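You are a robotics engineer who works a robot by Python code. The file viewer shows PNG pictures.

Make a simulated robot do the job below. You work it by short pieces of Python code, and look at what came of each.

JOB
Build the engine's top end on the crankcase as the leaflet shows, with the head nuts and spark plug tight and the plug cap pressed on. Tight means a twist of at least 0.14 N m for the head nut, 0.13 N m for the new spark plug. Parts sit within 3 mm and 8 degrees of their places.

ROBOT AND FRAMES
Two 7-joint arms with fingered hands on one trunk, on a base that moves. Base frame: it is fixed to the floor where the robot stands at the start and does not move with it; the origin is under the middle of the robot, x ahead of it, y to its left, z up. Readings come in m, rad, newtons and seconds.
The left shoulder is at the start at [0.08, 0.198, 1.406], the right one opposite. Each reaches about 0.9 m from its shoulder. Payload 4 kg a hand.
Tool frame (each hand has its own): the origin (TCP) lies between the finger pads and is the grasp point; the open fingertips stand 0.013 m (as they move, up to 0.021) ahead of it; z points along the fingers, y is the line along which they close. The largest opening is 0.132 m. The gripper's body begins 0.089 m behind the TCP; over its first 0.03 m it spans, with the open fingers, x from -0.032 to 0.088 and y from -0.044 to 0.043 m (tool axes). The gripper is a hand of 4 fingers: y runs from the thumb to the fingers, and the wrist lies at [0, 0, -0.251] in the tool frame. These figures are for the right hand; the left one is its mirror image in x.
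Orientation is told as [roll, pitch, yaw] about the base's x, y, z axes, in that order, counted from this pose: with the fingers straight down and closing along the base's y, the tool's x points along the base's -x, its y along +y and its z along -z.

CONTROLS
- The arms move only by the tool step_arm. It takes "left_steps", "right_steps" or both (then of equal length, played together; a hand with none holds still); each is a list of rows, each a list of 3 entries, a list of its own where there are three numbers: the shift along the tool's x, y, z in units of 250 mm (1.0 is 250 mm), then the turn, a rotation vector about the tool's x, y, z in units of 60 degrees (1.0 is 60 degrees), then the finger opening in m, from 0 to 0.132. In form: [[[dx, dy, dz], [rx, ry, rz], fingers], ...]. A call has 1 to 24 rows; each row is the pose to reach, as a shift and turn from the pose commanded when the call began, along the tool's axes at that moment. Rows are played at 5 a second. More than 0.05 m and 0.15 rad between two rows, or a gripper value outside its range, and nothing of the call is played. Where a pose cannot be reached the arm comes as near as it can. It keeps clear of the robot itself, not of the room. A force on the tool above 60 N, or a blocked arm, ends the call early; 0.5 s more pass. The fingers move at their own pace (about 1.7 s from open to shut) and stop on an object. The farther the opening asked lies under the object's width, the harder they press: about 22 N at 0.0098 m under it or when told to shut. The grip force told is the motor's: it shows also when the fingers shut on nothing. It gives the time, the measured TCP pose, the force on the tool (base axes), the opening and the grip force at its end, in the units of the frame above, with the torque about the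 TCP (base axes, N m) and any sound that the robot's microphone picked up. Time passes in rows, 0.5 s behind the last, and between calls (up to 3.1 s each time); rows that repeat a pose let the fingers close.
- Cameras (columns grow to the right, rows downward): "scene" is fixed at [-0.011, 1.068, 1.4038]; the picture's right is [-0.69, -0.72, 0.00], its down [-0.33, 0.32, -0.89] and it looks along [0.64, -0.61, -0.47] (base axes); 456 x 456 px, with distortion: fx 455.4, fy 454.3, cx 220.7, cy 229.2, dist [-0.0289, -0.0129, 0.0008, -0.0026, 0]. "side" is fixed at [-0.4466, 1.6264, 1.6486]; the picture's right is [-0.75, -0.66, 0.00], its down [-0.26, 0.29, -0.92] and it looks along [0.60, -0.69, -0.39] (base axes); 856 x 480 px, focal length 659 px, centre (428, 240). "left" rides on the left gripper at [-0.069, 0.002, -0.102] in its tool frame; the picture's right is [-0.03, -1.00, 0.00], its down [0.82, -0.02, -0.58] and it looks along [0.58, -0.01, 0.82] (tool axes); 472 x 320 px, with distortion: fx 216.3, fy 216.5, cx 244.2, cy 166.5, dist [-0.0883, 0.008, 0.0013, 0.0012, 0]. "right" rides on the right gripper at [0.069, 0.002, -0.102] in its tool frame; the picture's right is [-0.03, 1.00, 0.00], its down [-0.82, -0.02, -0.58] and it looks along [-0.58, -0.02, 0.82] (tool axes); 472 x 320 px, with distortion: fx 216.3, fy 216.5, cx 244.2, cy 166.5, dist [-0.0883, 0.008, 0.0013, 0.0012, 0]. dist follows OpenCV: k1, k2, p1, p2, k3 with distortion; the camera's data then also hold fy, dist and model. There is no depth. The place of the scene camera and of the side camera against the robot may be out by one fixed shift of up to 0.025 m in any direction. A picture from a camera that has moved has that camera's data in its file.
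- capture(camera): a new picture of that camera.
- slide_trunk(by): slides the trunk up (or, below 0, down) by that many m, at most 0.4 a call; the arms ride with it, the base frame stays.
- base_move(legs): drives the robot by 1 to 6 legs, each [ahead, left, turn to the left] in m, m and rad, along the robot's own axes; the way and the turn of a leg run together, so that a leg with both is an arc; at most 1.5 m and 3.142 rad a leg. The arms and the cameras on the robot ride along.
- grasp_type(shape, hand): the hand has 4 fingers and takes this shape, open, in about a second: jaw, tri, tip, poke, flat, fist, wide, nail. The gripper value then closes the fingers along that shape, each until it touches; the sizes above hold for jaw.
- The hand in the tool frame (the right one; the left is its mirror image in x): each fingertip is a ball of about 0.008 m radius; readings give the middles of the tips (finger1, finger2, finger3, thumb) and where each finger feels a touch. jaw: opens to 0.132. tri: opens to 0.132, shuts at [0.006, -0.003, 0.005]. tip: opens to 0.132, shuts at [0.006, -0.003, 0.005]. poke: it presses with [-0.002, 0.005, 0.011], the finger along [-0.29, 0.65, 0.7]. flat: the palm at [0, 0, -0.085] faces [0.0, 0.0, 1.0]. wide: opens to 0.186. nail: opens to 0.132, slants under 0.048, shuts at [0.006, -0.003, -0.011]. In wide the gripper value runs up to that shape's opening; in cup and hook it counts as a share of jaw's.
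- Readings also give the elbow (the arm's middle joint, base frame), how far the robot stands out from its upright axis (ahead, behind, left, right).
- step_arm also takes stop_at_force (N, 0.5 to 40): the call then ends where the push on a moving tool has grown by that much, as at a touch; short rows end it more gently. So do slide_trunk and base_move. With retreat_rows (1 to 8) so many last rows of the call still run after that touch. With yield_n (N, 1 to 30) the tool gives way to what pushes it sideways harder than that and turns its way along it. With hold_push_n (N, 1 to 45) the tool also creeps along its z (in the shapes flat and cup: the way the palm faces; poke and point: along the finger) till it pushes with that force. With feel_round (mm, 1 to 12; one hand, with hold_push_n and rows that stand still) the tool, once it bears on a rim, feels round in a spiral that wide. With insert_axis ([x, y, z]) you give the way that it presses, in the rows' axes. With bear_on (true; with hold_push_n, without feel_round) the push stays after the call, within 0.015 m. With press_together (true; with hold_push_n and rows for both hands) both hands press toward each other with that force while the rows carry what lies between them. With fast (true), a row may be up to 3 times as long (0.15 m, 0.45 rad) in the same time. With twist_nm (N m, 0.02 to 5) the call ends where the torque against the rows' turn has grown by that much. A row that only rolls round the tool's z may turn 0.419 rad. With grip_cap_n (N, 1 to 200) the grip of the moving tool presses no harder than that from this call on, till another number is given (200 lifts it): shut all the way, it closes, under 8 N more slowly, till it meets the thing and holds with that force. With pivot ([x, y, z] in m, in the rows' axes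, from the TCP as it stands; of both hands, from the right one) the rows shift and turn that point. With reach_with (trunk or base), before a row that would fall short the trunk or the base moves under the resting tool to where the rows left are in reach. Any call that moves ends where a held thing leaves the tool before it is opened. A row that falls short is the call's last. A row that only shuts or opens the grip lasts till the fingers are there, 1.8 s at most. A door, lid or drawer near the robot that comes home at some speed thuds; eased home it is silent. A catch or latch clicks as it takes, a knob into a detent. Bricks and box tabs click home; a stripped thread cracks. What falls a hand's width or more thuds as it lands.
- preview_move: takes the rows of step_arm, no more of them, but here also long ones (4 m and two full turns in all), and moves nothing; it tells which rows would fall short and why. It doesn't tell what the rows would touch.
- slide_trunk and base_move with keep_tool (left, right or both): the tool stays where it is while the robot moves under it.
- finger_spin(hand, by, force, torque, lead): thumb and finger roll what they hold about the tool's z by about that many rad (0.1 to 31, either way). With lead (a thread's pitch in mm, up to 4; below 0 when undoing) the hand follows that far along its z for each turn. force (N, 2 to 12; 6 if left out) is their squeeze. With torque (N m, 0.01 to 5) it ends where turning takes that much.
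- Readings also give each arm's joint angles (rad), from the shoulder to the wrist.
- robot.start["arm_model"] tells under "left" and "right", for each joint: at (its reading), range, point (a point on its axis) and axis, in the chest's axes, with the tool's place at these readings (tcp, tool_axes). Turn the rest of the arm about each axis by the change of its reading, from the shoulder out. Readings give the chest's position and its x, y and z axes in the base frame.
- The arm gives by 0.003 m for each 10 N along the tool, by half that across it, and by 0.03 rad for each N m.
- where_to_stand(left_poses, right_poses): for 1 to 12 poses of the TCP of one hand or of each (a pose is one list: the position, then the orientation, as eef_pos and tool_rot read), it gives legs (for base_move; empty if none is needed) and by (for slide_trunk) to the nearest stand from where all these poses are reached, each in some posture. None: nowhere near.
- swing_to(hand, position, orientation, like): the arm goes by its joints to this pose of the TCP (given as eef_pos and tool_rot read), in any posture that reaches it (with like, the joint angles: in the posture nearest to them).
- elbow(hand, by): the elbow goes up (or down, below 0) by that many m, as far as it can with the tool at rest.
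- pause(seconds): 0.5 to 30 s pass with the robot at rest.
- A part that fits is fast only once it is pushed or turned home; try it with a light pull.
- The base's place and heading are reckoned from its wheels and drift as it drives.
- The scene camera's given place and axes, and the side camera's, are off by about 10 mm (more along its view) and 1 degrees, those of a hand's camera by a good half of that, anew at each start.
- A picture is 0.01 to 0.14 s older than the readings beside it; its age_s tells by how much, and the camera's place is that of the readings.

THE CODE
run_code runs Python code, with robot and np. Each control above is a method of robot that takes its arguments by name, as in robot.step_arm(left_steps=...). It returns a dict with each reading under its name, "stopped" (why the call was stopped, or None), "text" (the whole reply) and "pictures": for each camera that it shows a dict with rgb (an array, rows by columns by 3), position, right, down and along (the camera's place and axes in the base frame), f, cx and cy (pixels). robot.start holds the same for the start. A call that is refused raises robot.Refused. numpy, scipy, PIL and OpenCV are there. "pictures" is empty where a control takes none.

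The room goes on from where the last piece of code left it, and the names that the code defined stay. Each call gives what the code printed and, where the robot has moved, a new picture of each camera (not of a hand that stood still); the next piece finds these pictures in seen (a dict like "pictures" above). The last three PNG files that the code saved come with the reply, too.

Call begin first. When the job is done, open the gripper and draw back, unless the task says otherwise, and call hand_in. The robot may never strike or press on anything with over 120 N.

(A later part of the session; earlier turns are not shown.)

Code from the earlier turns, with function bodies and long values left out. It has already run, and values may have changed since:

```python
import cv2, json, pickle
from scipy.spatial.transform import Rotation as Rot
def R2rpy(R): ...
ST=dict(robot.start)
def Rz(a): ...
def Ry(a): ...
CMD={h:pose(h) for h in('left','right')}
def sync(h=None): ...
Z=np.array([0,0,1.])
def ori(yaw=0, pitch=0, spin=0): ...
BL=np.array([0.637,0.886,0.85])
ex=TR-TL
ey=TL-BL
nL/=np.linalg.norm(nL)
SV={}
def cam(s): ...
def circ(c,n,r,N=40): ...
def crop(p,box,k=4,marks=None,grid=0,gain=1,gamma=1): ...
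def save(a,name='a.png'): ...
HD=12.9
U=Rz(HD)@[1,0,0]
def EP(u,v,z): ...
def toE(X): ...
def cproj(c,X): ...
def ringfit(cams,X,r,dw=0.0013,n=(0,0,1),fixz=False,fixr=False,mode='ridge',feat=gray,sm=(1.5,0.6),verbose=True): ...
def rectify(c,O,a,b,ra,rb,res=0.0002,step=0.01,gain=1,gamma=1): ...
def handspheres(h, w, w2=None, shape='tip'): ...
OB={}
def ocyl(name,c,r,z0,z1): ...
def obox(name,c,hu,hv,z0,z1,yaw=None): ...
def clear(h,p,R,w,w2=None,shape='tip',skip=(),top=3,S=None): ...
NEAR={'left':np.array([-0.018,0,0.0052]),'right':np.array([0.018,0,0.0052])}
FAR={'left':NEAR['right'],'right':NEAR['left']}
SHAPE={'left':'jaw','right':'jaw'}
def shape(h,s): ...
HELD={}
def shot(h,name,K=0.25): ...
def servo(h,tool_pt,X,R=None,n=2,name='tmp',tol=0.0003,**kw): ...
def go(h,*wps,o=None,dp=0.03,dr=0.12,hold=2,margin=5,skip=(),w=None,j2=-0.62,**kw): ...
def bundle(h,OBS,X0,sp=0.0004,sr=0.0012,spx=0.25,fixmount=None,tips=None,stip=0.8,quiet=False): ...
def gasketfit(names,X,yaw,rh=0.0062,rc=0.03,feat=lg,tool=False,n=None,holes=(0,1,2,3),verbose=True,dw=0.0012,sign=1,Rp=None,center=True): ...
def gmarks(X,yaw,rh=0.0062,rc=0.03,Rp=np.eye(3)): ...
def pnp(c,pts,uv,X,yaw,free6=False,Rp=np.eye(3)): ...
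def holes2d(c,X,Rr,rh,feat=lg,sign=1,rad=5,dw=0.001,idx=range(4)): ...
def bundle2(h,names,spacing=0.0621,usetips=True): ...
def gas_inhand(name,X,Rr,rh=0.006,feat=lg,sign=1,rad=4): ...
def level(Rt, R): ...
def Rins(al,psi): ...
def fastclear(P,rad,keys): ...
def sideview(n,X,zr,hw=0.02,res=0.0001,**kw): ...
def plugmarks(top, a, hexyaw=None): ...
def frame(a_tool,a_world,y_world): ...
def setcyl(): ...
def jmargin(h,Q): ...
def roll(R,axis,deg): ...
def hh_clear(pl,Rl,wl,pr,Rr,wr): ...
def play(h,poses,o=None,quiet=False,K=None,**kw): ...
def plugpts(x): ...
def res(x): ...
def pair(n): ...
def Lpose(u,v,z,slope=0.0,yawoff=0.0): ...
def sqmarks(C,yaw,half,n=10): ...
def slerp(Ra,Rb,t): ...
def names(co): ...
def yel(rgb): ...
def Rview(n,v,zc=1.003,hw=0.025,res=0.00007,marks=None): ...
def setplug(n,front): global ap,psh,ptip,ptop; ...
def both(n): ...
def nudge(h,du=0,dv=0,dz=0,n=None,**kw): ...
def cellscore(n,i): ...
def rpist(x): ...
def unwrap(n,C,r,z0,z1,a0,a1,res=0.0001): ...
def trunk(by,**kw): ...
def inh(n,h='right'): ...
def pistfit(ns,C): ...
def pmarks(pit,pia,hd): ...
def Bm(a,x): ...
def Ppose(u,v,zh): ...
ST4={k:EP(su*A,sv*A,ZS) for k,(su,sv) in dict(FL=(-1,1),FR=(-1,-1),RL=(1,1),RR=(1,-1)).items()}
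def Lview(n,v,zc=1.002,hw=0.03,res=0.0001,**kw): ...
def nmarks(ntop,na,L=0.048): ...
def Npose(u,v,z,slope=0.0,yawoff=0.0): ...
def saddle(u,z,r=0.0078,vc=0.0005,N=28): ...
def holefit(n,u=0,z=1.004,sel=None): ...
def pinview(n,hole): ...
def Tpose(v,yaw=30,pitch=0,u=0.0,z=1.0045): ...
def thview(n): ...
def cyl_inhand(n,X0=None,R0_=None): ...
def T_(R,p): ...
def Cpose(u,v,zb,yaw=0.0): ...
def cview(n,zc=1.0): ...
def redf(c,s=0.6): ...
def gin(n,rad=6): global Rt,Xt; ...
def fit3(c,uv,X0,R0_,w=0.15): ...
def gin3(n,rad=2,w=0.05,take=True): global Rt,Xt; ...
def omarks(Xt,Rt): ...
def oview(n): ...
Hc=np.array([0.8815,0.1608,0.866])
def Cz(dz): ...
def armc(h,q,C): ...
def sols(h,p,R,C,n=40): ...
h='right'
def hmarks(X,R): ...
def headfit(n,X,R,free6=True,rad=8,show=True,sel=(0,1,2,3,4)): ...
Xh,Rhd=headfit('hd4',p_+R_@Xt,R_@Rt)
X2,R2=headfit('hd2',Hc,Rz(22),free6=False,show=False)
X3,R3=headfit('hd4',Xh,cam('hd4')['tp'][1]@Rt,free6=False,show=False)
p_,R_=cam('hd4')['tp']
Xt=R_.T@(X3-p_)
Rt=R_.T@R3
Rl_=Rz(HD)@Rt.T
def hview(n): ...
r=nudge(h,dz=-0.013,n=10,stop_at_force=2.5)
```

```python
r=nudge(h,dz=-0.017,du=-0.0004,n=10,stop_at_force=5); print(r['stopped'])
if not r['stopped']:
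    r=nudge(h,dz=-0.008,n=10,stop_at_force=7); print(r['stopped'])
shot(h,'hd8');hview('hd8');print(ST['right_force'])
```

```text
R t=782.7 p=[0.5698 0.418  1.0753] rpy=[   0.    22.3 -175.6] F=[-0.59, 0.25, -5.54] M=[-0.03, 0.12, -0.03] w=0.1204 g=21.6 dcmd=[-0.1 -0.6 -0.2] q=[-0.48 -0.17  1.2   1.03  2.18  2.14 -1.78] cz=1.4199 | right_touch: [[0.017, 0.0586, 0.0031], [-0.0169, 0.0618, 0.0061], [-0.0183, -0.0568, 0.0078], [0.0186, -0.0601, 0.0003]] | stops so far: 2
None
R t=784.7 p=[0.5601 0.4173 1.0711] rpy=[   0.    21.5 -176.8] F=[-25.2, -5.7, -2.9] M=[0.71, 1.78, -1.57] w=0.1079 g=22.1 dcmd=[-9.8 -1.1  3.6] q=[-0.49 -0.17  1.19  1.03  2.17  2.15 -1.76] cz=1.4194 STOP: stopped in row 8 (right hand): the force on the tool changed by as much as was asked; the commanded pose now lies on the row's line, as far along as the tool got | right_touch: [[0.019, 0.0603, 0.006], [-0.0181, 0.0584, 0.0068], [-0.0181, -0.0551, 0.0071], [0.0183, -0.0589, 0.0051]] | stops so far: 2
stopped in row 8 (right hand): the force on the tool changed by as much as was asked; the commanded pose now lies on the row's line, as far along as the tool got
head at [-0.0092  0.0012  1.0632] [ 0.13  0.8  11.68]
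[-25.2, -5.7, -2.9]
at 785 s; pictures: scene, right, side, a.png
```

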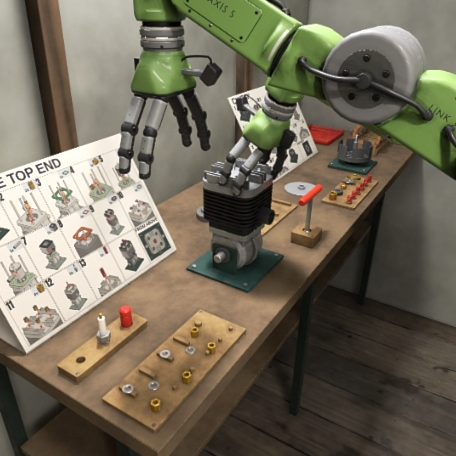

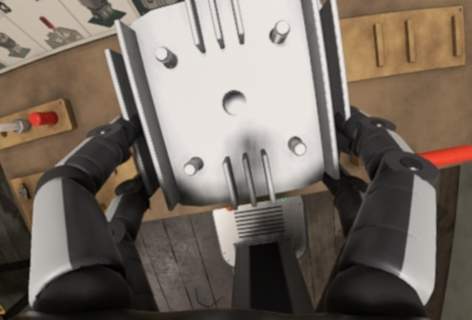

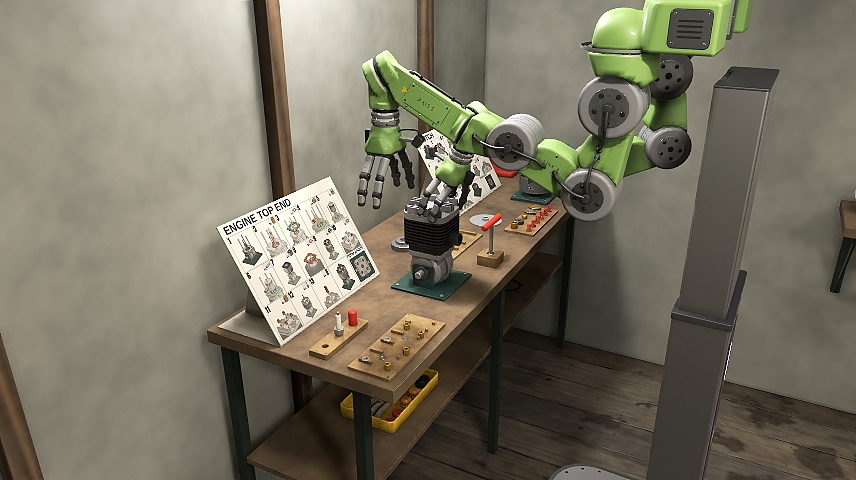

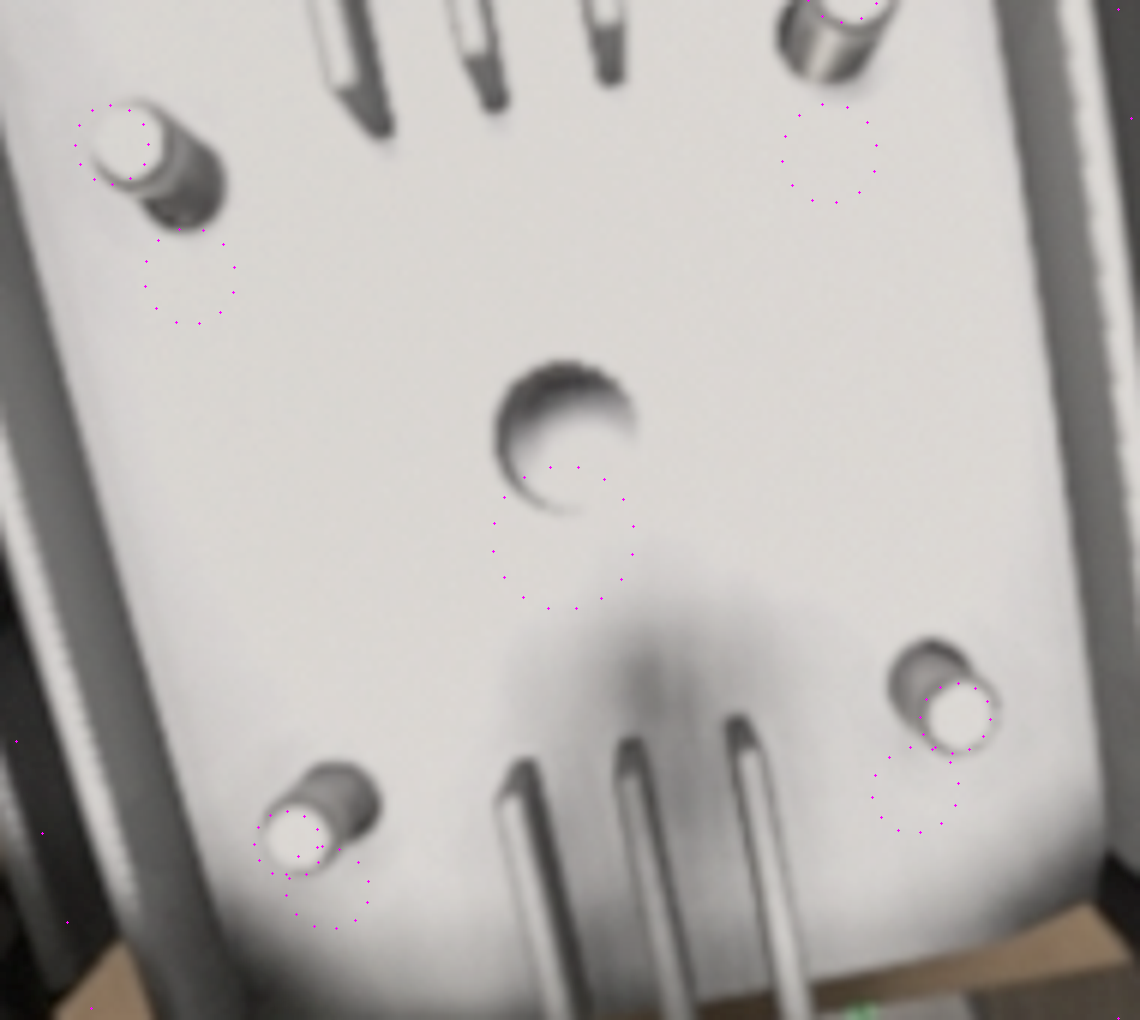

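```python
sync(h);HELD[h]=None
r=play(h,[CMD[h]]*5,o=0.15)
sync(h);print(ST['right_fingertips'])
if 'right_touch' not in r:
    r=nudge(h,dz=0.07,n=10,stop_at_force=5)
shot(h,'hd9')
Xh,Rhd=headfit('hd9',EP(0,0,1.0645),Rz(HD),sel=(4,),show=False) if False else (EP(0,0,1.0645),Rz(HD))
c=cam('hd9');save(crop(SV['hd9'],(120,10,360,230),5,marks=cproj(c,np.vstack([hmarks(Xh,Rhd)]+[circ(ST4[k],Z,.0032,12) for k in ST4]))),'a.png')
```

```text
R t=786.2 p=[0.5407 0.4245 1.0814] rpy=[   2.8   20.2 -168.8] F=[-38.28, 1.13, 4.53] M=[-1.02, -0.28, 0.83] w=0.0722 g=0.0 dcmd=[-19.4   7.2  10.3] q=[-0.52 -0.21  1.26  1.01  2.13  2.22 -1.9 ] cz=1.4188 STOP: stopped in row 1 (right hand): the force on the tool passed its limit at 73 N (the readings are from after the stop); the commanded pose is now the measured one | right_touch: [None, None, [-0.0155, -0.0319, 0.0112], [0.0198, -0.0461, 0.0052]] | stops so far: 3, the hardest at 73 N
[[0.0177, 0.0608, 0.0039], [-0.0182, 0.0283, 0.0042], [-0.0178, -0.0325, 0.0037], [0.0185, -0.0505, 0.0046]]
at 786 s; hardest force stop 73 N; pictures: scene, right, side, a.png
```

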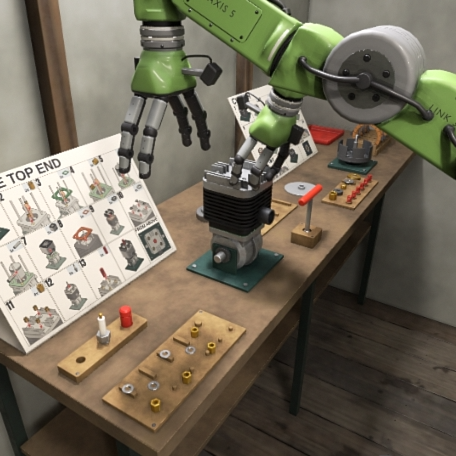

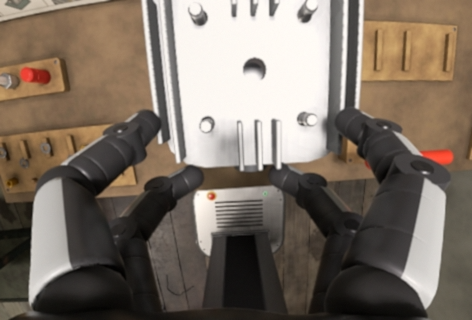

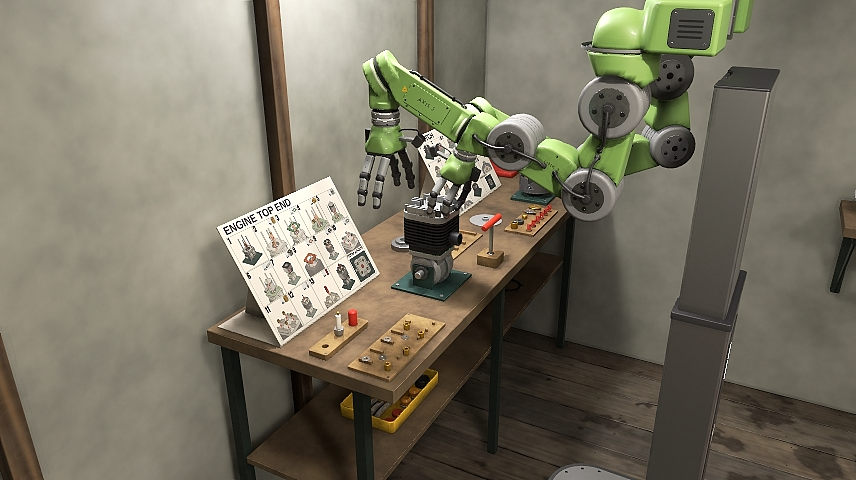

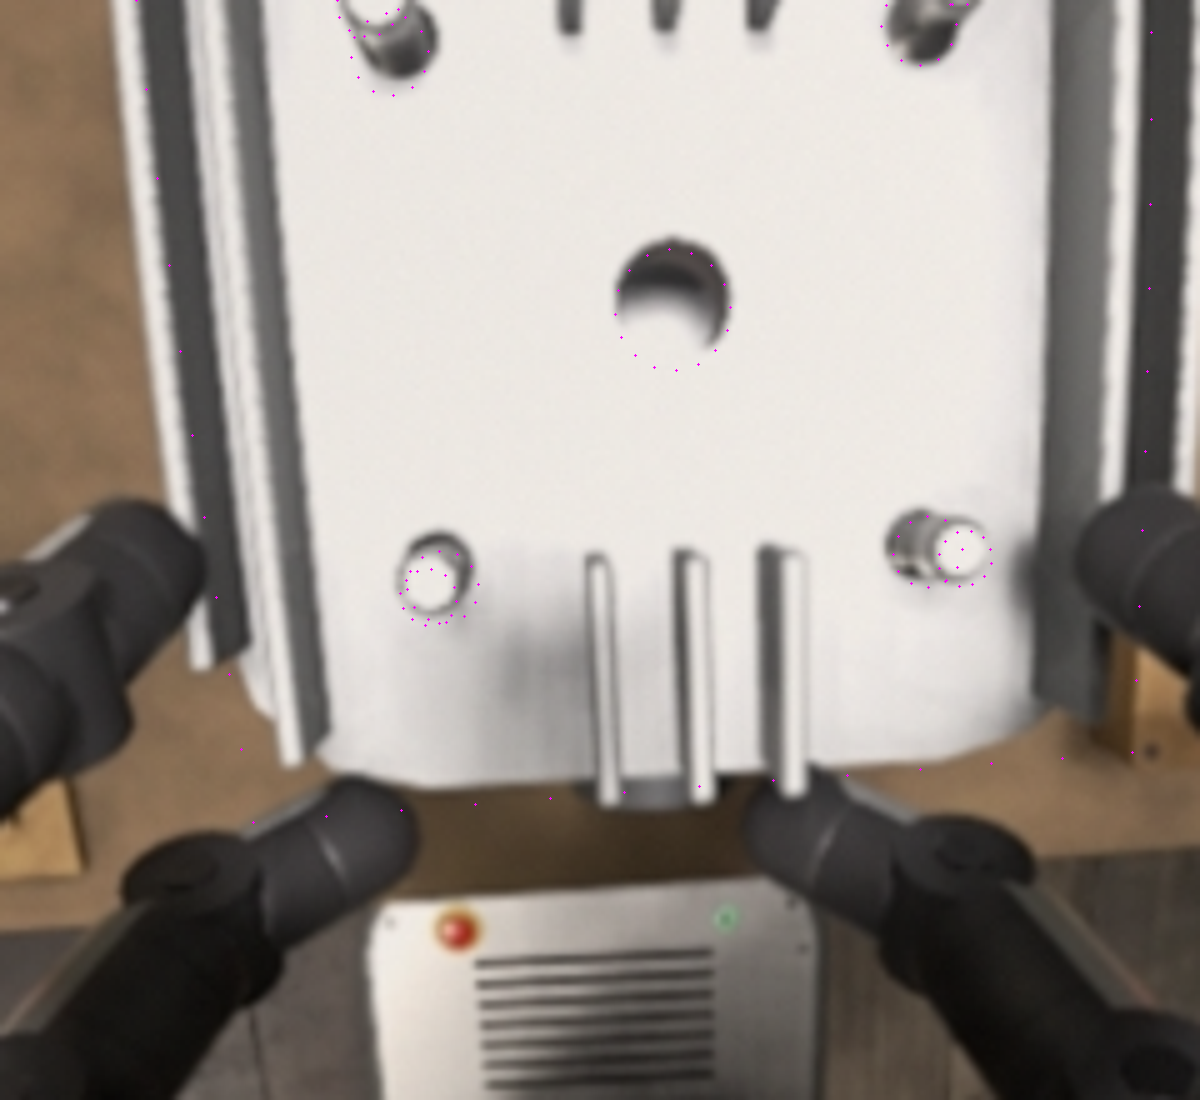

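```python
sync(h);pc,Rc=CMD[h]
d=-U*0.7+Z*0.7
r=play(h,[(pc+d*s,Rc) for s in(0.008,0.016,0.024,0.03,0.03,0.03)],o=[0.11,0.11,0.12,0.13,0.14,0.14])
print(ST['right_fingertips'])
```

```text
R t=788.5 p=[0.5262 0.4185 1.0921] rpy=[   0.5   19.5 -171.9] F=[0.03, -0.09, 0.12] M=[-0.03, 0.0, 0.0] w=0.1391 g=0.1 dcmd=[  6.   -1.3 -10.3] q=[-0.53 -0.29  1.33  1.06  2.1   2.29 -1.9 ] cz=1.4196 | stops so far: 3, the hardest at 73 N
[[0.0186, 0.0796, 0.0021], [-0.0182, 0.0774, 0.004], [-0.0175, -0.0773, 0.0042], [0.0199, -0.0785, 0.0025]]
at 788 s; pictures: scene, right, left, side
```

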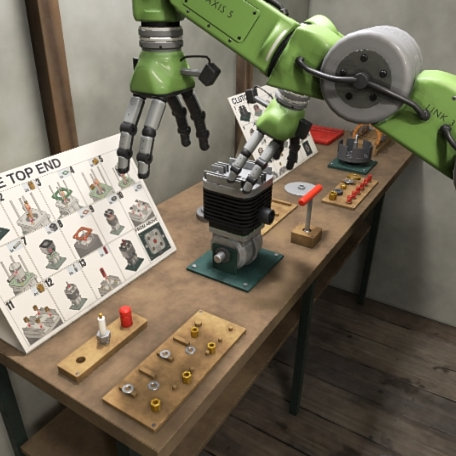

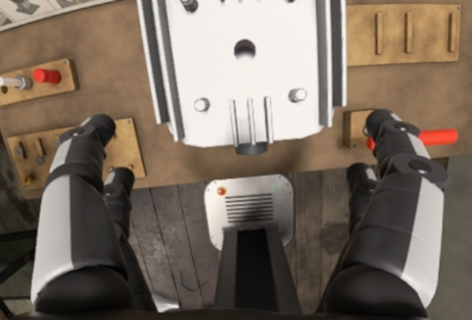

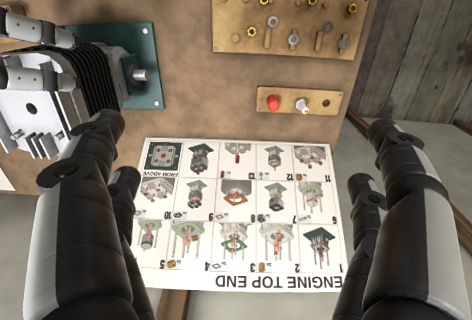

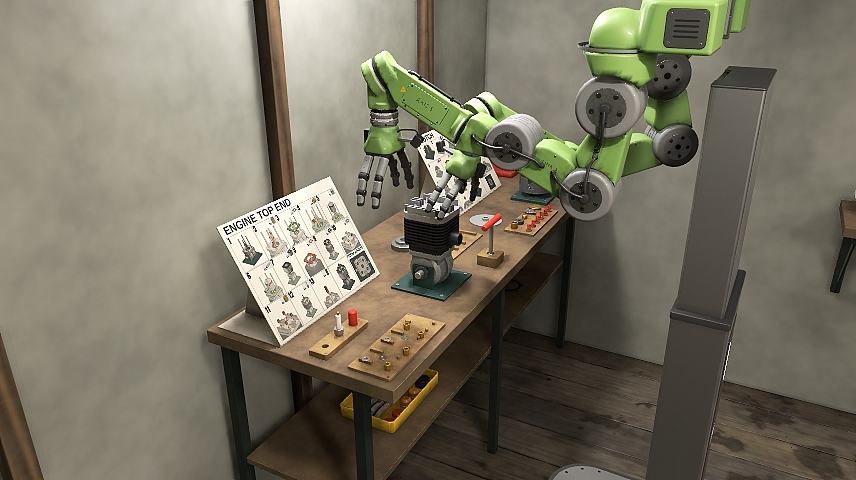

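```python
print(ST['robot x, y, heading'],ST['chest position'])
obox('head',EP(0,0,0),0.0605,0.0605,1.048,1.0645,HD)
def fins():
    for i,(u,v,a,b) in enumerate([(0,0.048,0.052,0.0013),(0,-0.048,0.052,0.0013),(0,0.0575,0.039,0.0013),(0,-0.0575,0.039,0.0013),(0.0445,0,0.0135,0.0123),(-0.0445,0,0.0135,0.0123)]):
        obox(f'fin{i}',EP(u,v,0),a,b,1.06,1.081,HD)
fins()
r=go(h,(CMD[h][0]+Z*0.05,None),margin=None)
r=shape(h,'jaw')
for i,(du,dv,yw,pit) in enumerate([(-0.01,0,0,22),(0.0,-0.05,25,25),(-0.06,0.03,0,35)]):
    R=ori(yw,pit,180);p=EP(du,dv,1.125)
    r=go(h,(p,R),quiet=True);shot(h,f'hs{i}')
ims=[]
for i in range(3):
    c=cam(f'hs{i}');u_=cproj(c,EP(0,0,1.065))[0]
    ims.append(crop(SV[f'hs{i}'],(int(u_[0])-90,int(u_[1])-85,int(u_[0])+90,int(u_[1])+85),3,marks=cproj(c,np.vstack([hmarks(Xh,Rhd)]+[circ(ST4[k],Z,.0032,12) for k in ST4]))))
save(np.hstack(ims),'a.png')
```

```text
[0.0262, 0.3226, 0.196] [0.0324, 0.3235, 1.4196]
R t=789.3 p=[0.5269 0.4182 1.1412] rpy=[   0.5   19.5 -171.9] F=[-0.16, 0.01, 0.35] M=[-0.01, -0.01, -0.01] w=0.1389 g=0.1 dcmd=[ 0.7 -0.3 -0.9] q=[-0.53 -0.26  1.48  0.97  2.    2.44 -2.01] cz=1.4195 | stops so far: 3, the hardest at 73 N
at 795 s; pictures: scene, right, side, a.png
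```

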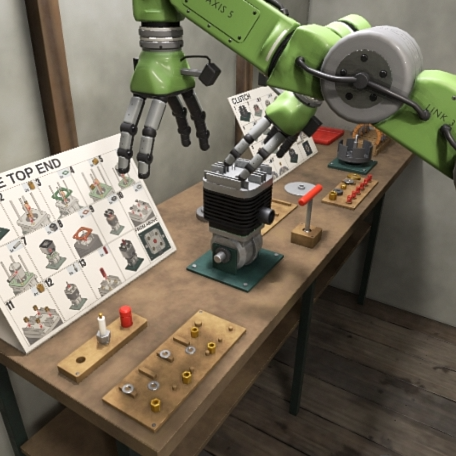

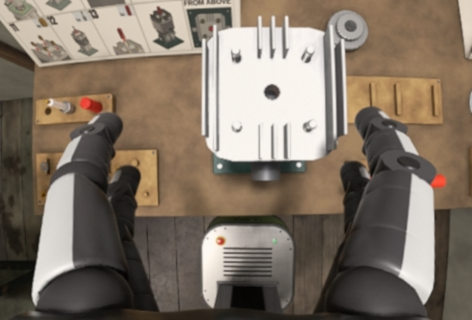

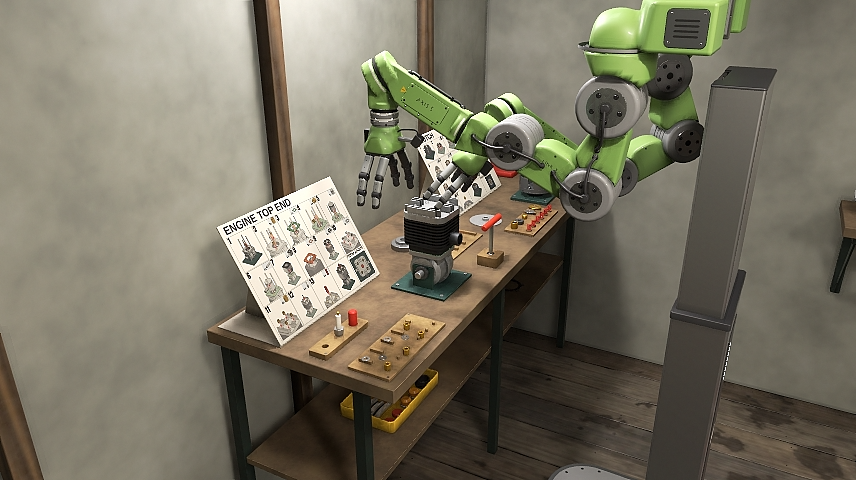

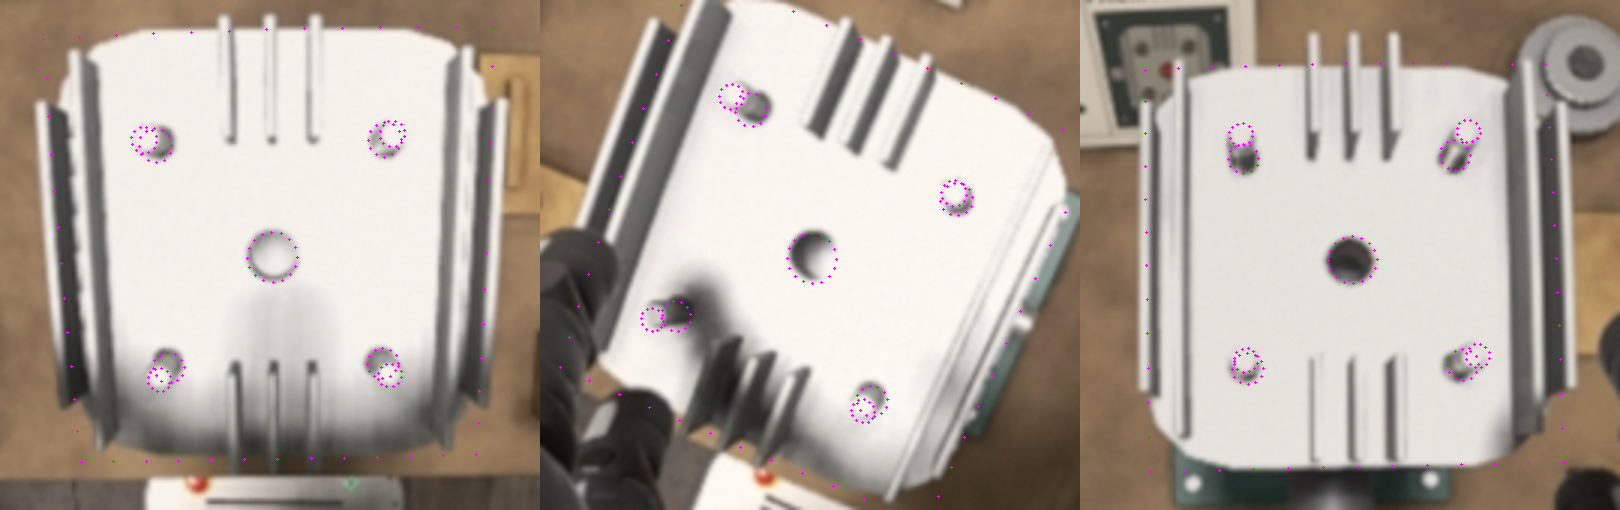

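```python
print(BL,ex,ey,nL)
best=[]
for n,s in SV.items():
    if 'hand' not in s: continue
    try:c=cam(n)
    except Exception: continue
    X=BL+ex*0.3+ey*0.17
    d=X-c['position'];
    if d@c['along']/np.linalg.norm(d)<0.75:continue
    best.append((round(float(np.linalg.norm(d)),3),round(float(-(d@nL)/np.linalg.norm(d)),2),n))
best.sort();print(best[:15])
```

```text
[0.637 0.886 0.85 ] [ 0.1   -0.414 -0.003] [0.143 0.038 0.265] [-0.8479 -0.2083  0.4874]
[(0.221, 0.77, 's0'), (0.226, 0.97, 'h4'), (0.231, 0.98, 'h3'), (0.231, 0.98, 's3'), (0.231, 0.98, 's4'), (0.232, 0.98, 'h2'), (0.235, 0.98, 'h1'), (0.243, 0.98, 's2'), (0.244, 0.98, 's5'), (0.248, 0.97, 'h0'), (0.266, 0.96, 'h5'), (0.268, 0.93, 'pn0'), (0.275, 0.84, 'plugb'), (0.285, 0.81, 'c2'), (0.285, 0.97, 's1')]
at 795 s; pictures: none, as the robot has not moved
```

```python
a_=ex/np.linalg.norm(ex);b_=ey/np.linalg.norm(ey)
ims=[rectify(cam(n),BL+ey,a_,-b_,(0,0.43),(0.12,0.31),res=0.00028,step=0) for n in('s3','s0')]
save(np.vstack(ims),'a.png')
print([k for k in SV][:110])
```

```text
['plugb', 'brd1', 'brd2', 'c0', 'sh_tip_0.06', 'sh_tip_0.04', 'sh_tip_0.025', 'sh_tip_0.012', 'sh_tip_0.0', 'sh_nail_0.06', 'sh_nail_0.04', 'sh_nail_0.025', 'sh_nail_0.012', 'sh_nail_0.0', 'sh_tri_0.06', 'sh_tri_0.04', 'sh_tri_0.025', 'sh_tri_0.012', 'sh_tri_0.0', 'sh_jaw_0.06', 'sh_jaw_0.04', 'sh_jaw_0.025', 'sh_jaw_0.012', 'sh_jaw_0.0', 'cal1', 'cal2', 'cal3', 'cal4', 'cal5', 'cal6', 'cal7', 'cal8', 'cal9', 'cal10', 'cal12', 'cal13', 'e0', 'e1', 'e2', 'e3', 'p0', 'p1', 'p2', 'p3', 'q0', 'q1', 'tmp', 'q2', 'q3', 'q4', 'q5', 'e4', 'g0', 'rc0', 'rc1', 'rc2', 'rc3', 'rc4', 'rc5', 'rc6', 'rc7', 'rc8', 'rc9', 'rc10', 'rc11', 'rc12', 'rt0.09', 'rt0.05', 'rt0.025', 'p4', 'p5', 'p6', 'p7', 'p8', 'p9', 'p10', 'k0', 'k1', 'k2',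 's0', 's1', 's2', 's3', 's4', 's5', 's6', 's7', 'b0', 'b1', 'b2', 'b3', 'm0L', 'm0R', 'm1L', 'm2L', 'm2R', 'm3L', 'm3R', 'm4L', 'm4R', 'm5L', 'm5R', 'm6L', 'm6R', 'm7R', 'm7L', 'm8L', 'm9L', 'e0R', 'e1L']
at 795 s; pictures: a.png
```

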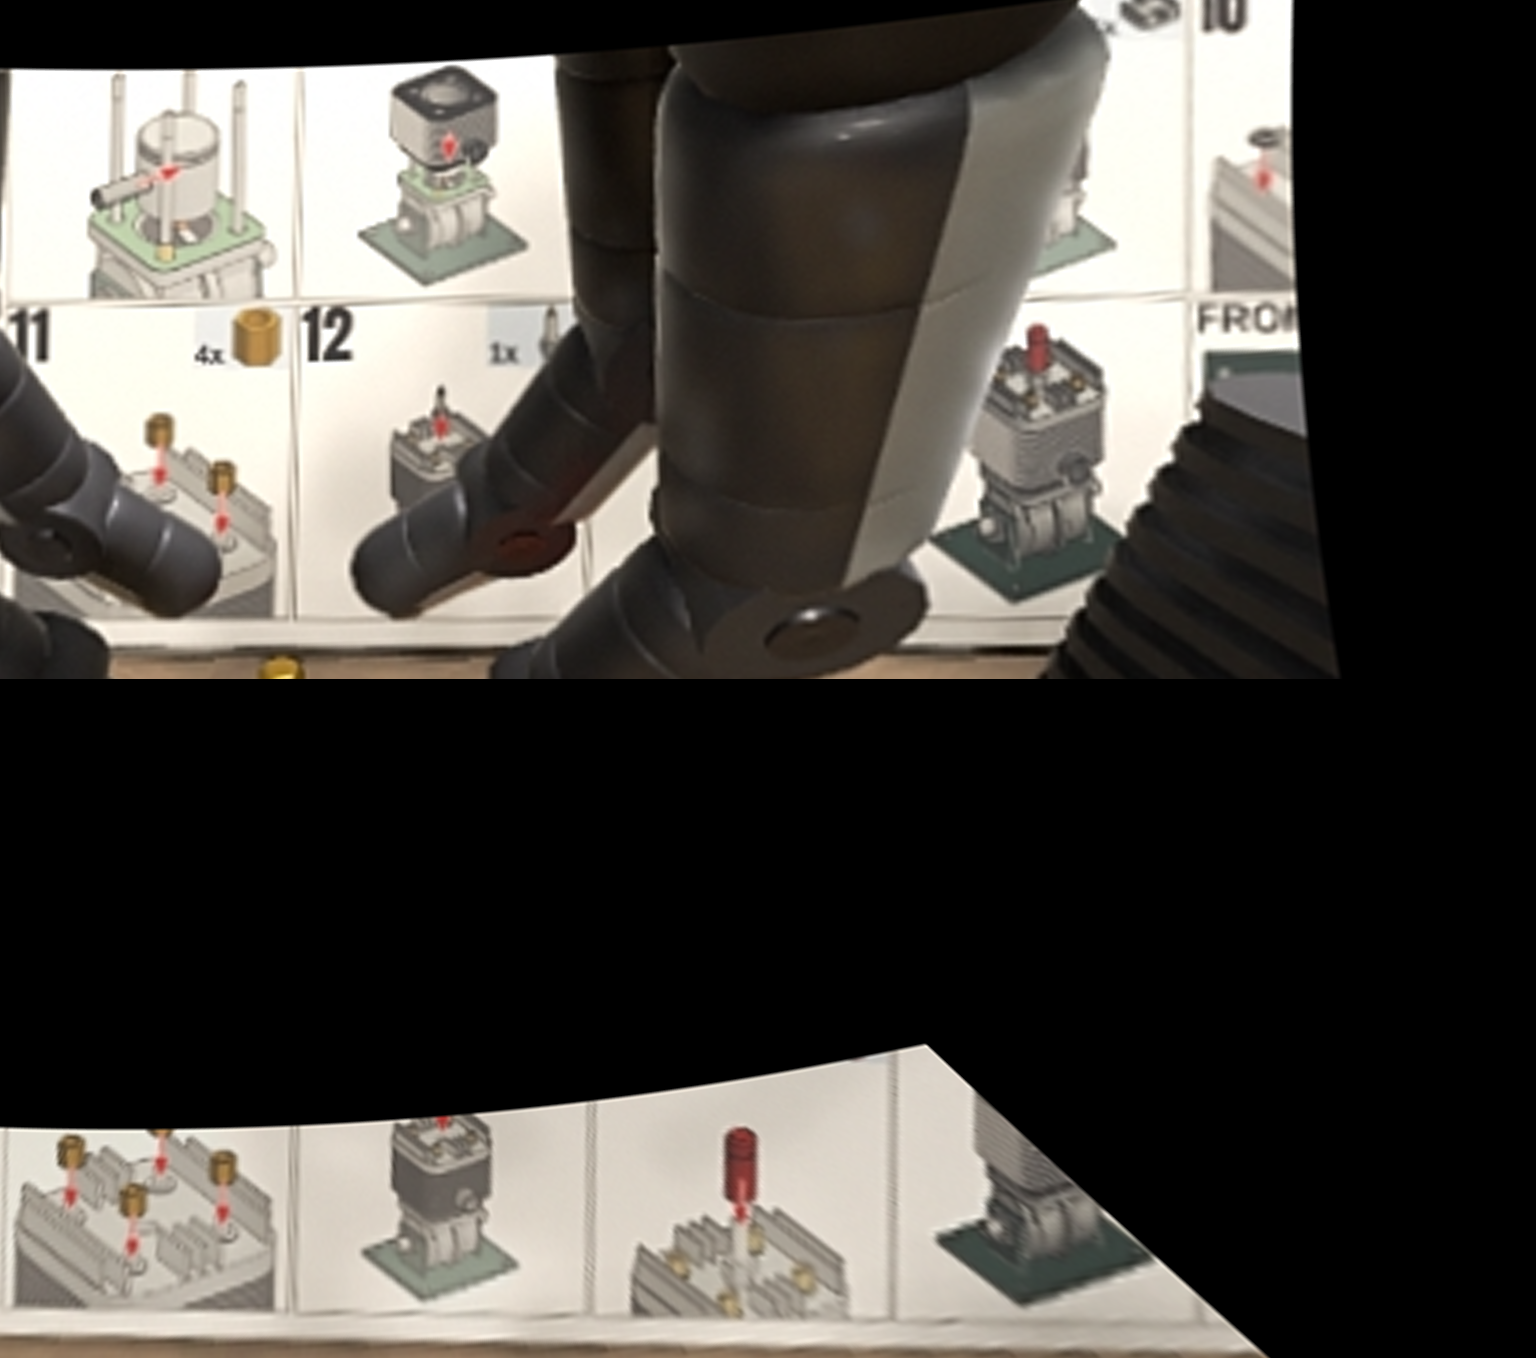

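```python
r=go('right',(EP(-0.05,-0.05,1.15),ori(0,20,180)),(EP(-0.02,-0.17,1.13),ori(0,0,90)),quiet=True)
print(ST['right_joint angles'])
h='left'
for k in ['w1','w2','w3','w4','n1','n2','n3','n4','rail0','rail1','rail2','rail3','peg0','peg1','peg2','peg3','peg4','peg5','bigpeg']:print(k,np.round(toE(OB[k][1]),4))
vs=[(EP(-0.085,0.35,0.93),ori(0,0,-180)),(EP(-0.10,0.30,0.92),ori(0,20,-180)),(EP(-0.09,0.39,0.92),ori(0,20,-180))]
for i,(p,R) in enumerate(vs):
    r=go(h,(p,R),quiet=(i>0));shot(h,f'wb{i}')
def partmarks():
    return np.vstack([circ(OB[k][1]+Z*OB[k][4],Z,OB[k][3],16) for k in ['w1','w2','w3','w4','n1','n2','n3','n4'] if k in OB])
save(np.vstack([crop(SV[f'wb{i}'],(40,30,440,200),3,marks=cproj(cam(f'wb{i}'),partmarks())) for i in range(3)]),'a.png')
```

```text
[-0.037, 0.058, 1.384, 0.583, 1.948, 2.747, -1.185]
w1 [-0.059   0.4202  0.8663]
w2 [-0.0825  0.3886  0.8587]
w3 [-0.0589  0.3301  0.8667]
w4 [-0.0839  0.2928  0.859 ]
n1 [-0.1141  0.4203  0.865 ]
n2 [-0.1195  0.3512  0.8651]
n3 [-0.1152  0.2743  0.865 ]
n4 [-0.0675  0.2576  0.8651]
rail0 [-0.059  0.42   0.862]
rail1 [-0.059  0.375  0.862]
rail2 [-0.059  0.33   0.862]
rail3 [-0.059  0.285  0.862]
peg0 [-0.114  0.42   0.862]
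peg1 [-0.114  0.375  0.862]
peg2 [-0.114  0.33   0.862]
peg3 [-0.114  0.285  0.862]
peg4 [-0.114  0.246  0.862]
peg5 [-0.114  0.211  0.862]
bigpeg [-0.056  0.231  0.862]
  pred q [ 0.34 -0.16  0.87  1.04  0.77 -2.18 -1.12] err 0.0
L t=802.5 p=[0.43   0.7455 0.9299] rpy=[   0.     0.1 -166.8] F=[0.14, 0.4, -0.16] M=[-0.02, 0.01, 0.0] w=0.1318 g=0.1 dcmd=[ 1.5  1.5 -0.1] q=[ 0.34 -0.19  0.94  0.97  0.74 -2.14 -1.14] cz=1.432 | stops so far: 3, the hardest at 73 N
at 805 s; pictures: scene, right, left, side, a.png
```

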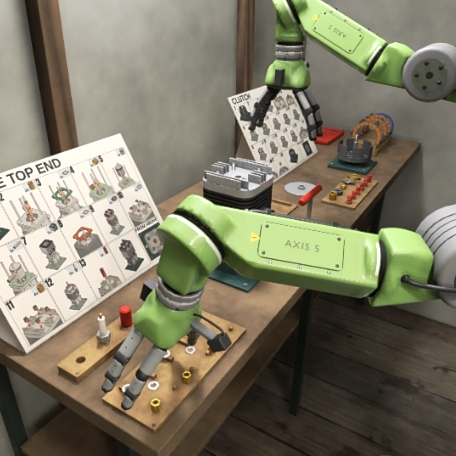

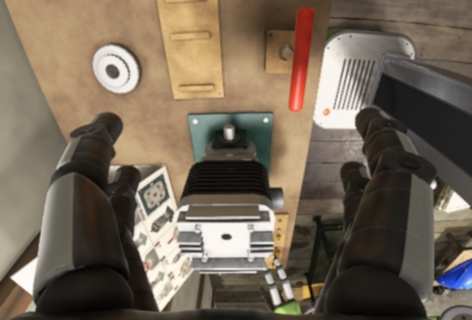

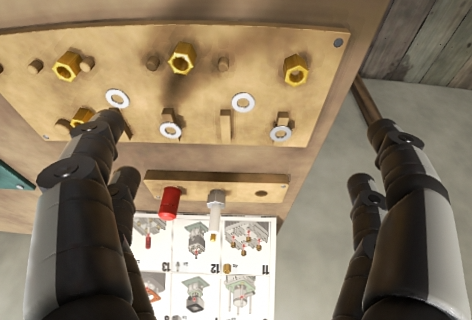

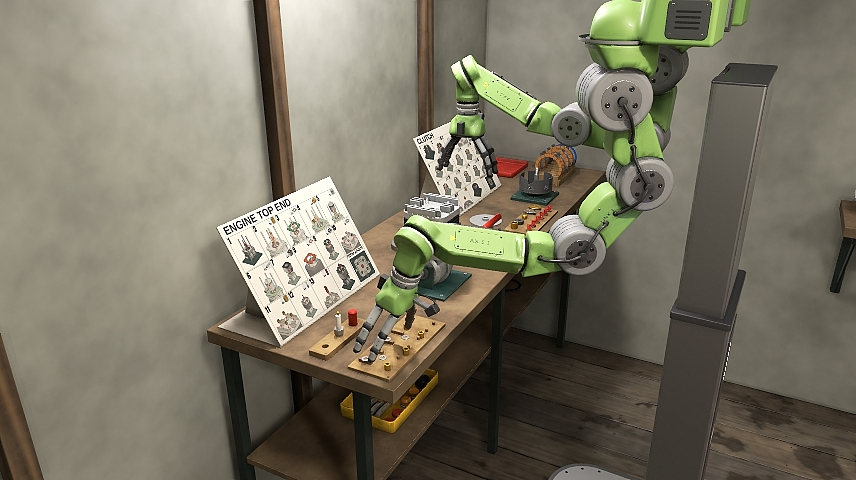

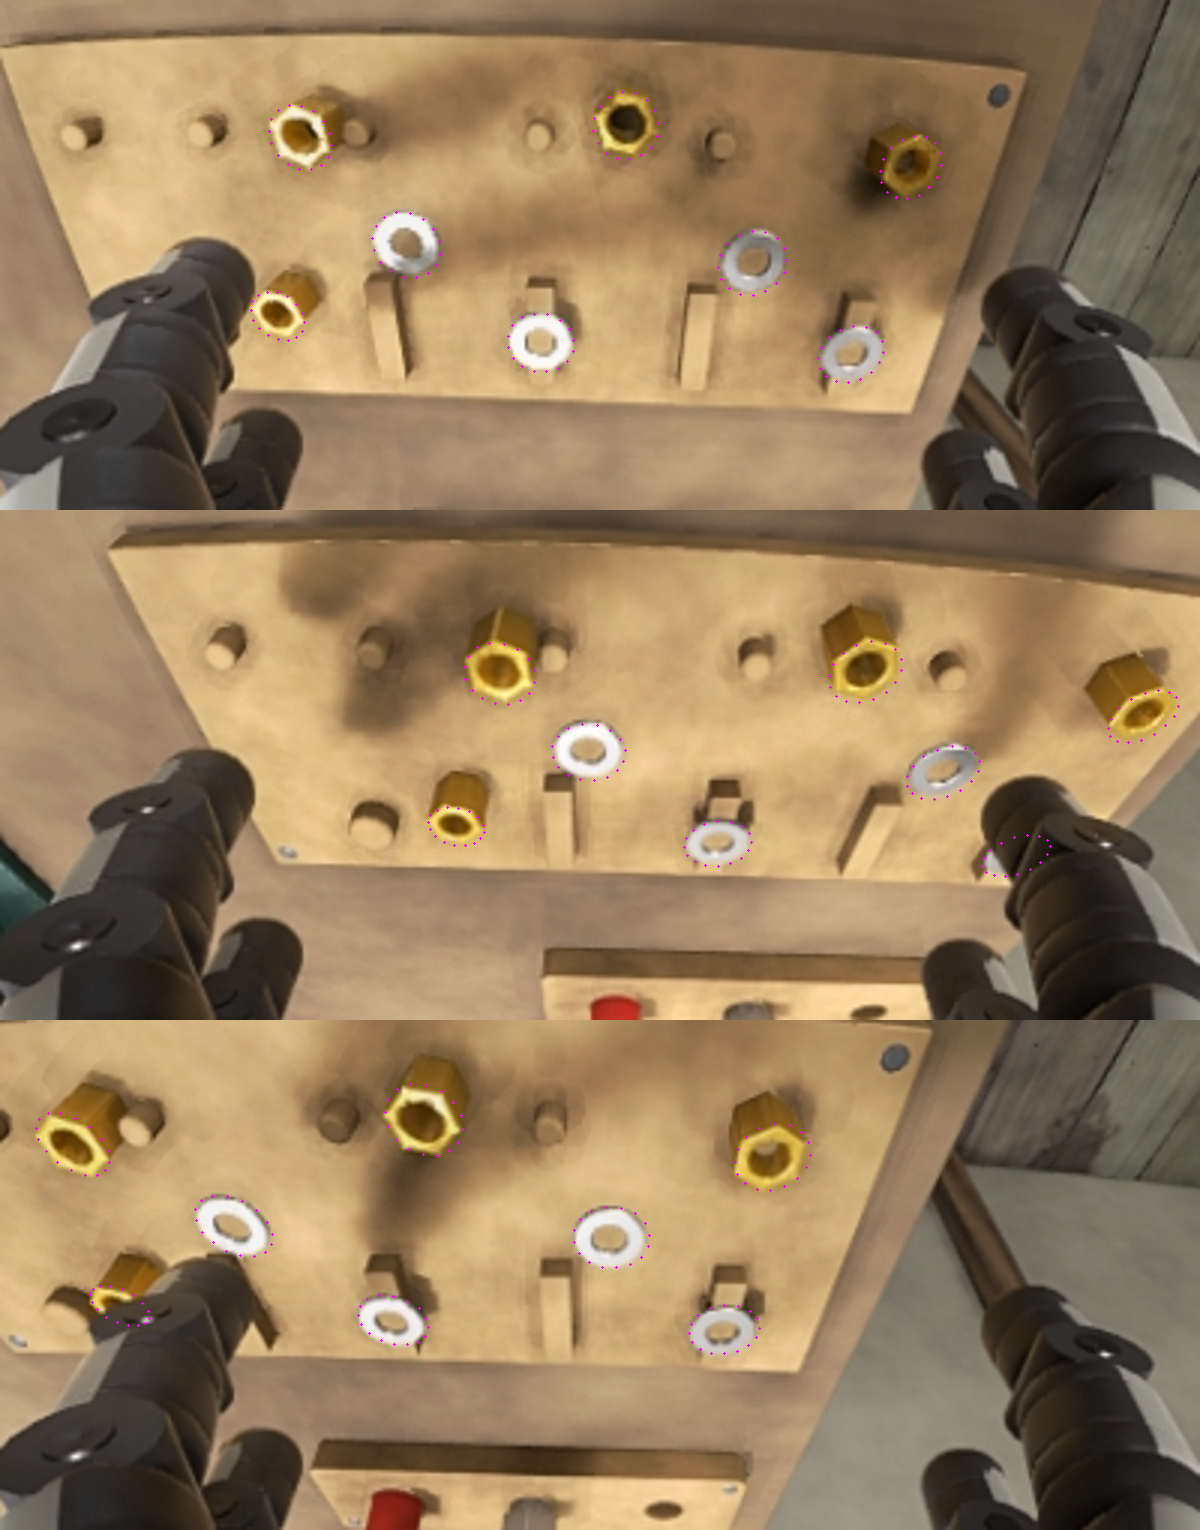

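```python
WX={}
for k in['w1','w2','w3','w4']:
    x=ringfit(['wb0','wb1','wb2'] if k!='w1' else ['wb0','wb2'],OB[k][1]+Z*0.001,0.009,dw=0.0008,mode='brightin',feat=lambda c,s:cv2.GaussianBlur(c['rgb'][...,2].astype(float),(0,0),s),fixz=True);WX[k]=x[:3]
print(NEAR,FAR)
def nailS(h,w):
    S=handspheres(h,w,None,'nail')
    N=[[x+dx,s*(w/2+t),-0.002,0.0015] for x in(-.018,.018) for dx in(-.004,0,.004) for s in(-1,1) for t in(0.0015,0.005,0.009)]
    return np.r_[S,N]
for k in['w2','w4','w1','w3']:
    zs=0.858 if k in('w2','w4') else 0.866
    for pair,nm in((NEAR,'near'),(FAR,'far')):
        out=[]
        for sp in range(-360,0,10):
            R=ori(0,0,sp);pt=np.array([pair['left'][0],0,0]);p=np.r_[WX[k][:2],zs]-R@pt
            sk=('board','table',k)+((('rail0',) if k=='w1' else ('rail2',)) if zs>0.86 else ())
            c=min(clear('left',p,R,None,S=nailS('left',w),skip=sk,top=1)[0] for w in(0.026,0.017,0.006))
            out.append((c[0],sp,c[1]))
        out.sort(reverse=True);print(k,nm,out[:7])
```

```text
[0.4381 0.8179 0.8673 0.0087] [47. 53.]
[0.4221 0.7819 0.8597 0.0085] [38. 22. 66.]
[0.4582 0.7301 0.8677 0.0087] [84. 56. 74.]
[0.442  0.6881 0.86   0.0086] [72. 77. 72.]
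{'left': array([-0.018 ,  0.    ,  0.0052]), 'right': array([0.018 , 0.    , 0.0052])} {'left': array([0.018 , 0.    , 0.0052]), 'right': array([-0.018 ,  0.    ,  0.0052])}
w2 near [(-2.8, -250, 'peg1'), (-3.5, -200, 'rail1'), (-3.9, -240, 'rail1'), (-4.3, -290, 'rail1'), (-4.3, -340, 'rail1'), (-4.9, -210, 'rail1'), (-5.0, -180, 'rail1')]
w2 far [(-2.8, -70, 'peg1'), (-3.5, -20, 'rail1'), (-3.9, -60, 'rail1'), (-4.3, -110, 'rail1'), (-4.3, -160, 'rail1'), (-4.9, -30, 'rail1'), (-5.0, -10, 'rail1')]
w4 near [(-3.0, -190, 'rail3'), (-3.1, -30, 'w3'), (-4.1, -20, 'peg2'), (-4.2, -40, 'n3'), (-5.0, -180, 'rail3'), (-5.1, -120, 'w3'), (-5.9, -130, 'w3')]
w4 far [(-3.0, -10, 'rail3'), (-3.1, -210, 'w3'), (-4.1, -200, 'peg2'), (-4.2, -220, 'n3'), (-5.0, -360, 'rail3'), (-5.1, -300, 'w3'), (-5.9, -310, 'w3')]
w1 near [(17.4, -130, 'rail1'), (13.5, -120, 'n1'), (12.3, -140, 'rail1'), (8.3, -150, 'rail1'), (7.4, -110, 'n1'), (7.0, -160, 'rail1'), (7.0, -170, 'rail1')]
w1 far [(17.4, -310, 'rail1'), (13.5, -300, 'n1'), (12.3, -320, 'rail1'), (8.3, -330, 'rail1'), (7.4, -290, 'n1'), (7.0, -10, 'rail1'), (7.0, -20, 'rail1')]
w3 near [(7.0, -10, 'rail1'), (7.0, -160, 'rail1'), (7.0, -170, 'rail1'), (7.0, -180, 'rail1'), (7.0, -190, 'rail1'), (7.0, -200, 'rail1'), (7.0, -360, 'rail1')]
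w3 far [(7.0, -10, 'rail1'), (7.0, -20, 'rail1'), (7.0, -180, 'rail1'), (7.0, -190, 'rail1'), (7.0, -340, 'rail1'), (7.0, -350, 'rail1'), (7.0, -360, 'rail1')]
at 805 s; pictures: none, as the robot has not moved
```

```python
for k in WX: ocyl(k,WX[k],0.0087,WX[k][2]-0.002,WX[k][2])
for k in['w2','w4']:
  for tilt in(0,5,10,15):
    out=[]
    for sp in range(-360,0,5):
      for dx in(-0.0015,0,0.0015):
        R=ori(0,0,sp)@Ry(-tilt*-1);pt=np.array([-0.018+dx,0,0])
        if (R@np.array([0.036,0,0]))[2]<-1e-6:R=ori(0,0,sp)@Ry(-tilt)
        p=np.r_[WX[k][:2],0.858]-R@pt
        c=min(clear('left',p,R,None,S=nailS('left',w),skip=('board','table',k,'w1','w3'),top=1)[0] for w in(0.024,0.012))
        out.append((c[0],sp,dx,c[1]))
    out.sort(reverse=True);print(k,tilt,out[:6])
```

```text
w2 0 [(-2.6, -205, -0.0015, 'rail0'), (-2.6, -245, -0.0015, 'peg1'), (-2.7, -245, 0, 'peg1'), (-2.7, -250, 0, 'peg1'), (-2.8, -200, -0.0015, 'rail0'), (-2.8, -205, 0.0015, 'rail0')]
w2 5 [(-2.1, -240, -0.0015, 'peg1'), (-2.5, -250, 0.0015, 'n2'), (-2.6, -240, 0, 'peg1'), (-2.6, -245, -0.0015, 'peg1'), (-2.6, -250, 0, 'peg1'), (-2.6, -250, -0.0015, 'peg1')]
w2 10 [(-0.9, -285, 0.0015, 'n2'), (-1.2, -255, 0, 'peg1'), (-1.2, -260, -0.0015, 'n2'), (-1.4, -255, 0.0015, 'n2'), (-1.5, -260, 0, 'n2'), (-1.7, -175, -0.0015, 'rail1')]
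w2 15 [(1.1, -180, -0.0015, 'rail1'), (1.0, -260, 0, 'n2'), (1.0, -280, 0.0015, 'n2'), (0.8, -265, -0.0015, 'n2'), (0.7, -175, 0, 'rail1'), (0.7, -180, 0, 'rail1')]
w4 0 [(-1.0, -30, 0.0015, 'rail2'), (-1.0, -35, 0.0015, 'rail2'), (-1.1, -35, 0, 'n3'), (-1.5, -190, -0.0015, 'rail2'), (-1.9, -30, 0, 'peg2'), (-2.1, -190, 0, 'n4')]
w4 5 [(-1.1, -30, 0, 'rail2'), (-1.1, -35, 0, 'rail2'), (-1.2, -30, 0.0015, 'rail2'), (-1.2, -35, 0.0015, 'rail2'), (-1.2, -35, -0.0015, 'n3'), (-1.4, -40, 0.0015, 'n3')]
w4 10 [(-0.5, -40, 0.0015, 'rail2'), (-0.9, -190, -0.0015, 'n4'), (-1.0, -30, -0.0015, 'rail2'), (-1.0, -35, -0.0015, 'rail2'), (-1.2, -25, -0.0015, 'rail2'), (-1.2, -30, 0, 'rail2')]
w4 15 [(1.1, -180, -0.0015, 'rail3'), (1.1, -185, -0.0015, 'rail3'), (0.7, -175, 0, 'rail3'), (0.7, -180, 0, 'rail3'), (0.7, -185, 0, 'rail3'), (0.3, -175, 0.0015, 'rail3')]
at 805 s; pictures: none, as the robot has not moved
```

```python
blue=lambda c,s:cv2.GaussianBlur(c['rgb'][...,2].astype(float),(0,0),s)
h='left';PN=np.array([-0.018,0,0.])
r=go(h,(EP(-0.06,0.33,0.93),ori(0,0,-180)),quiet=True)
r=shape(h,'nail')
Rw=ori(0,0,-180);X=WX['w3'].copy()
r=go(h,(np.r_[X[:2],0.885]-Rw@PN,Rw),o=0.028,grip_cap_n=5,hold=5)
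shot(h,'w0')
x=ringfit(['w0'],X,0.0086,dw=0.0008,mode='brightin',feat=blue,fixz=True,fixr=True);X=x[:3]
def wview(n,X,nrm=Z,extra=None,bxx=(170,80,310,220),k=7,name='a.png'):
    mk=np.vstack([circ(X,nrm,0.0086,24),circ(X,nrm,0.0043,12)]+([extra] if extra is not None else []))
    im=crop(SV[n],bxx,k,marks=cproj(cam(n),mk),gamma=0.8)
    if name:save(im,name)
    return im
wview('w0',X)
print(ST['left_fingertips'])
```

```text
L t=809.1 p=[0.4776 0.7332 0.8859] rpy=[  -0.1   -0.1 -167.1] F=[0.14, 0.07, -0.06] M=[0.01, -0.03, 0.0] w=0.0328 g=3.5 dcmd=[ 1.8 -1.   0.9] q=[ 0.26  0.03  0.75  0.8   0.62 -1.92 -1.18] cz=1.4323 | stops so far: 3, the hardest at 73 N
[0.4574 0.7303 0.8677 0.0086] [49.]
[[-0.0189, 0.0221, -0.0103], [0.0182, 0.0234, -0.0108], [0.0175, -0.0224, -0.0114], [-0.0178, -0.0265, -0.0107]]
at 809 s; pictures: scene, left, side, a.png
```

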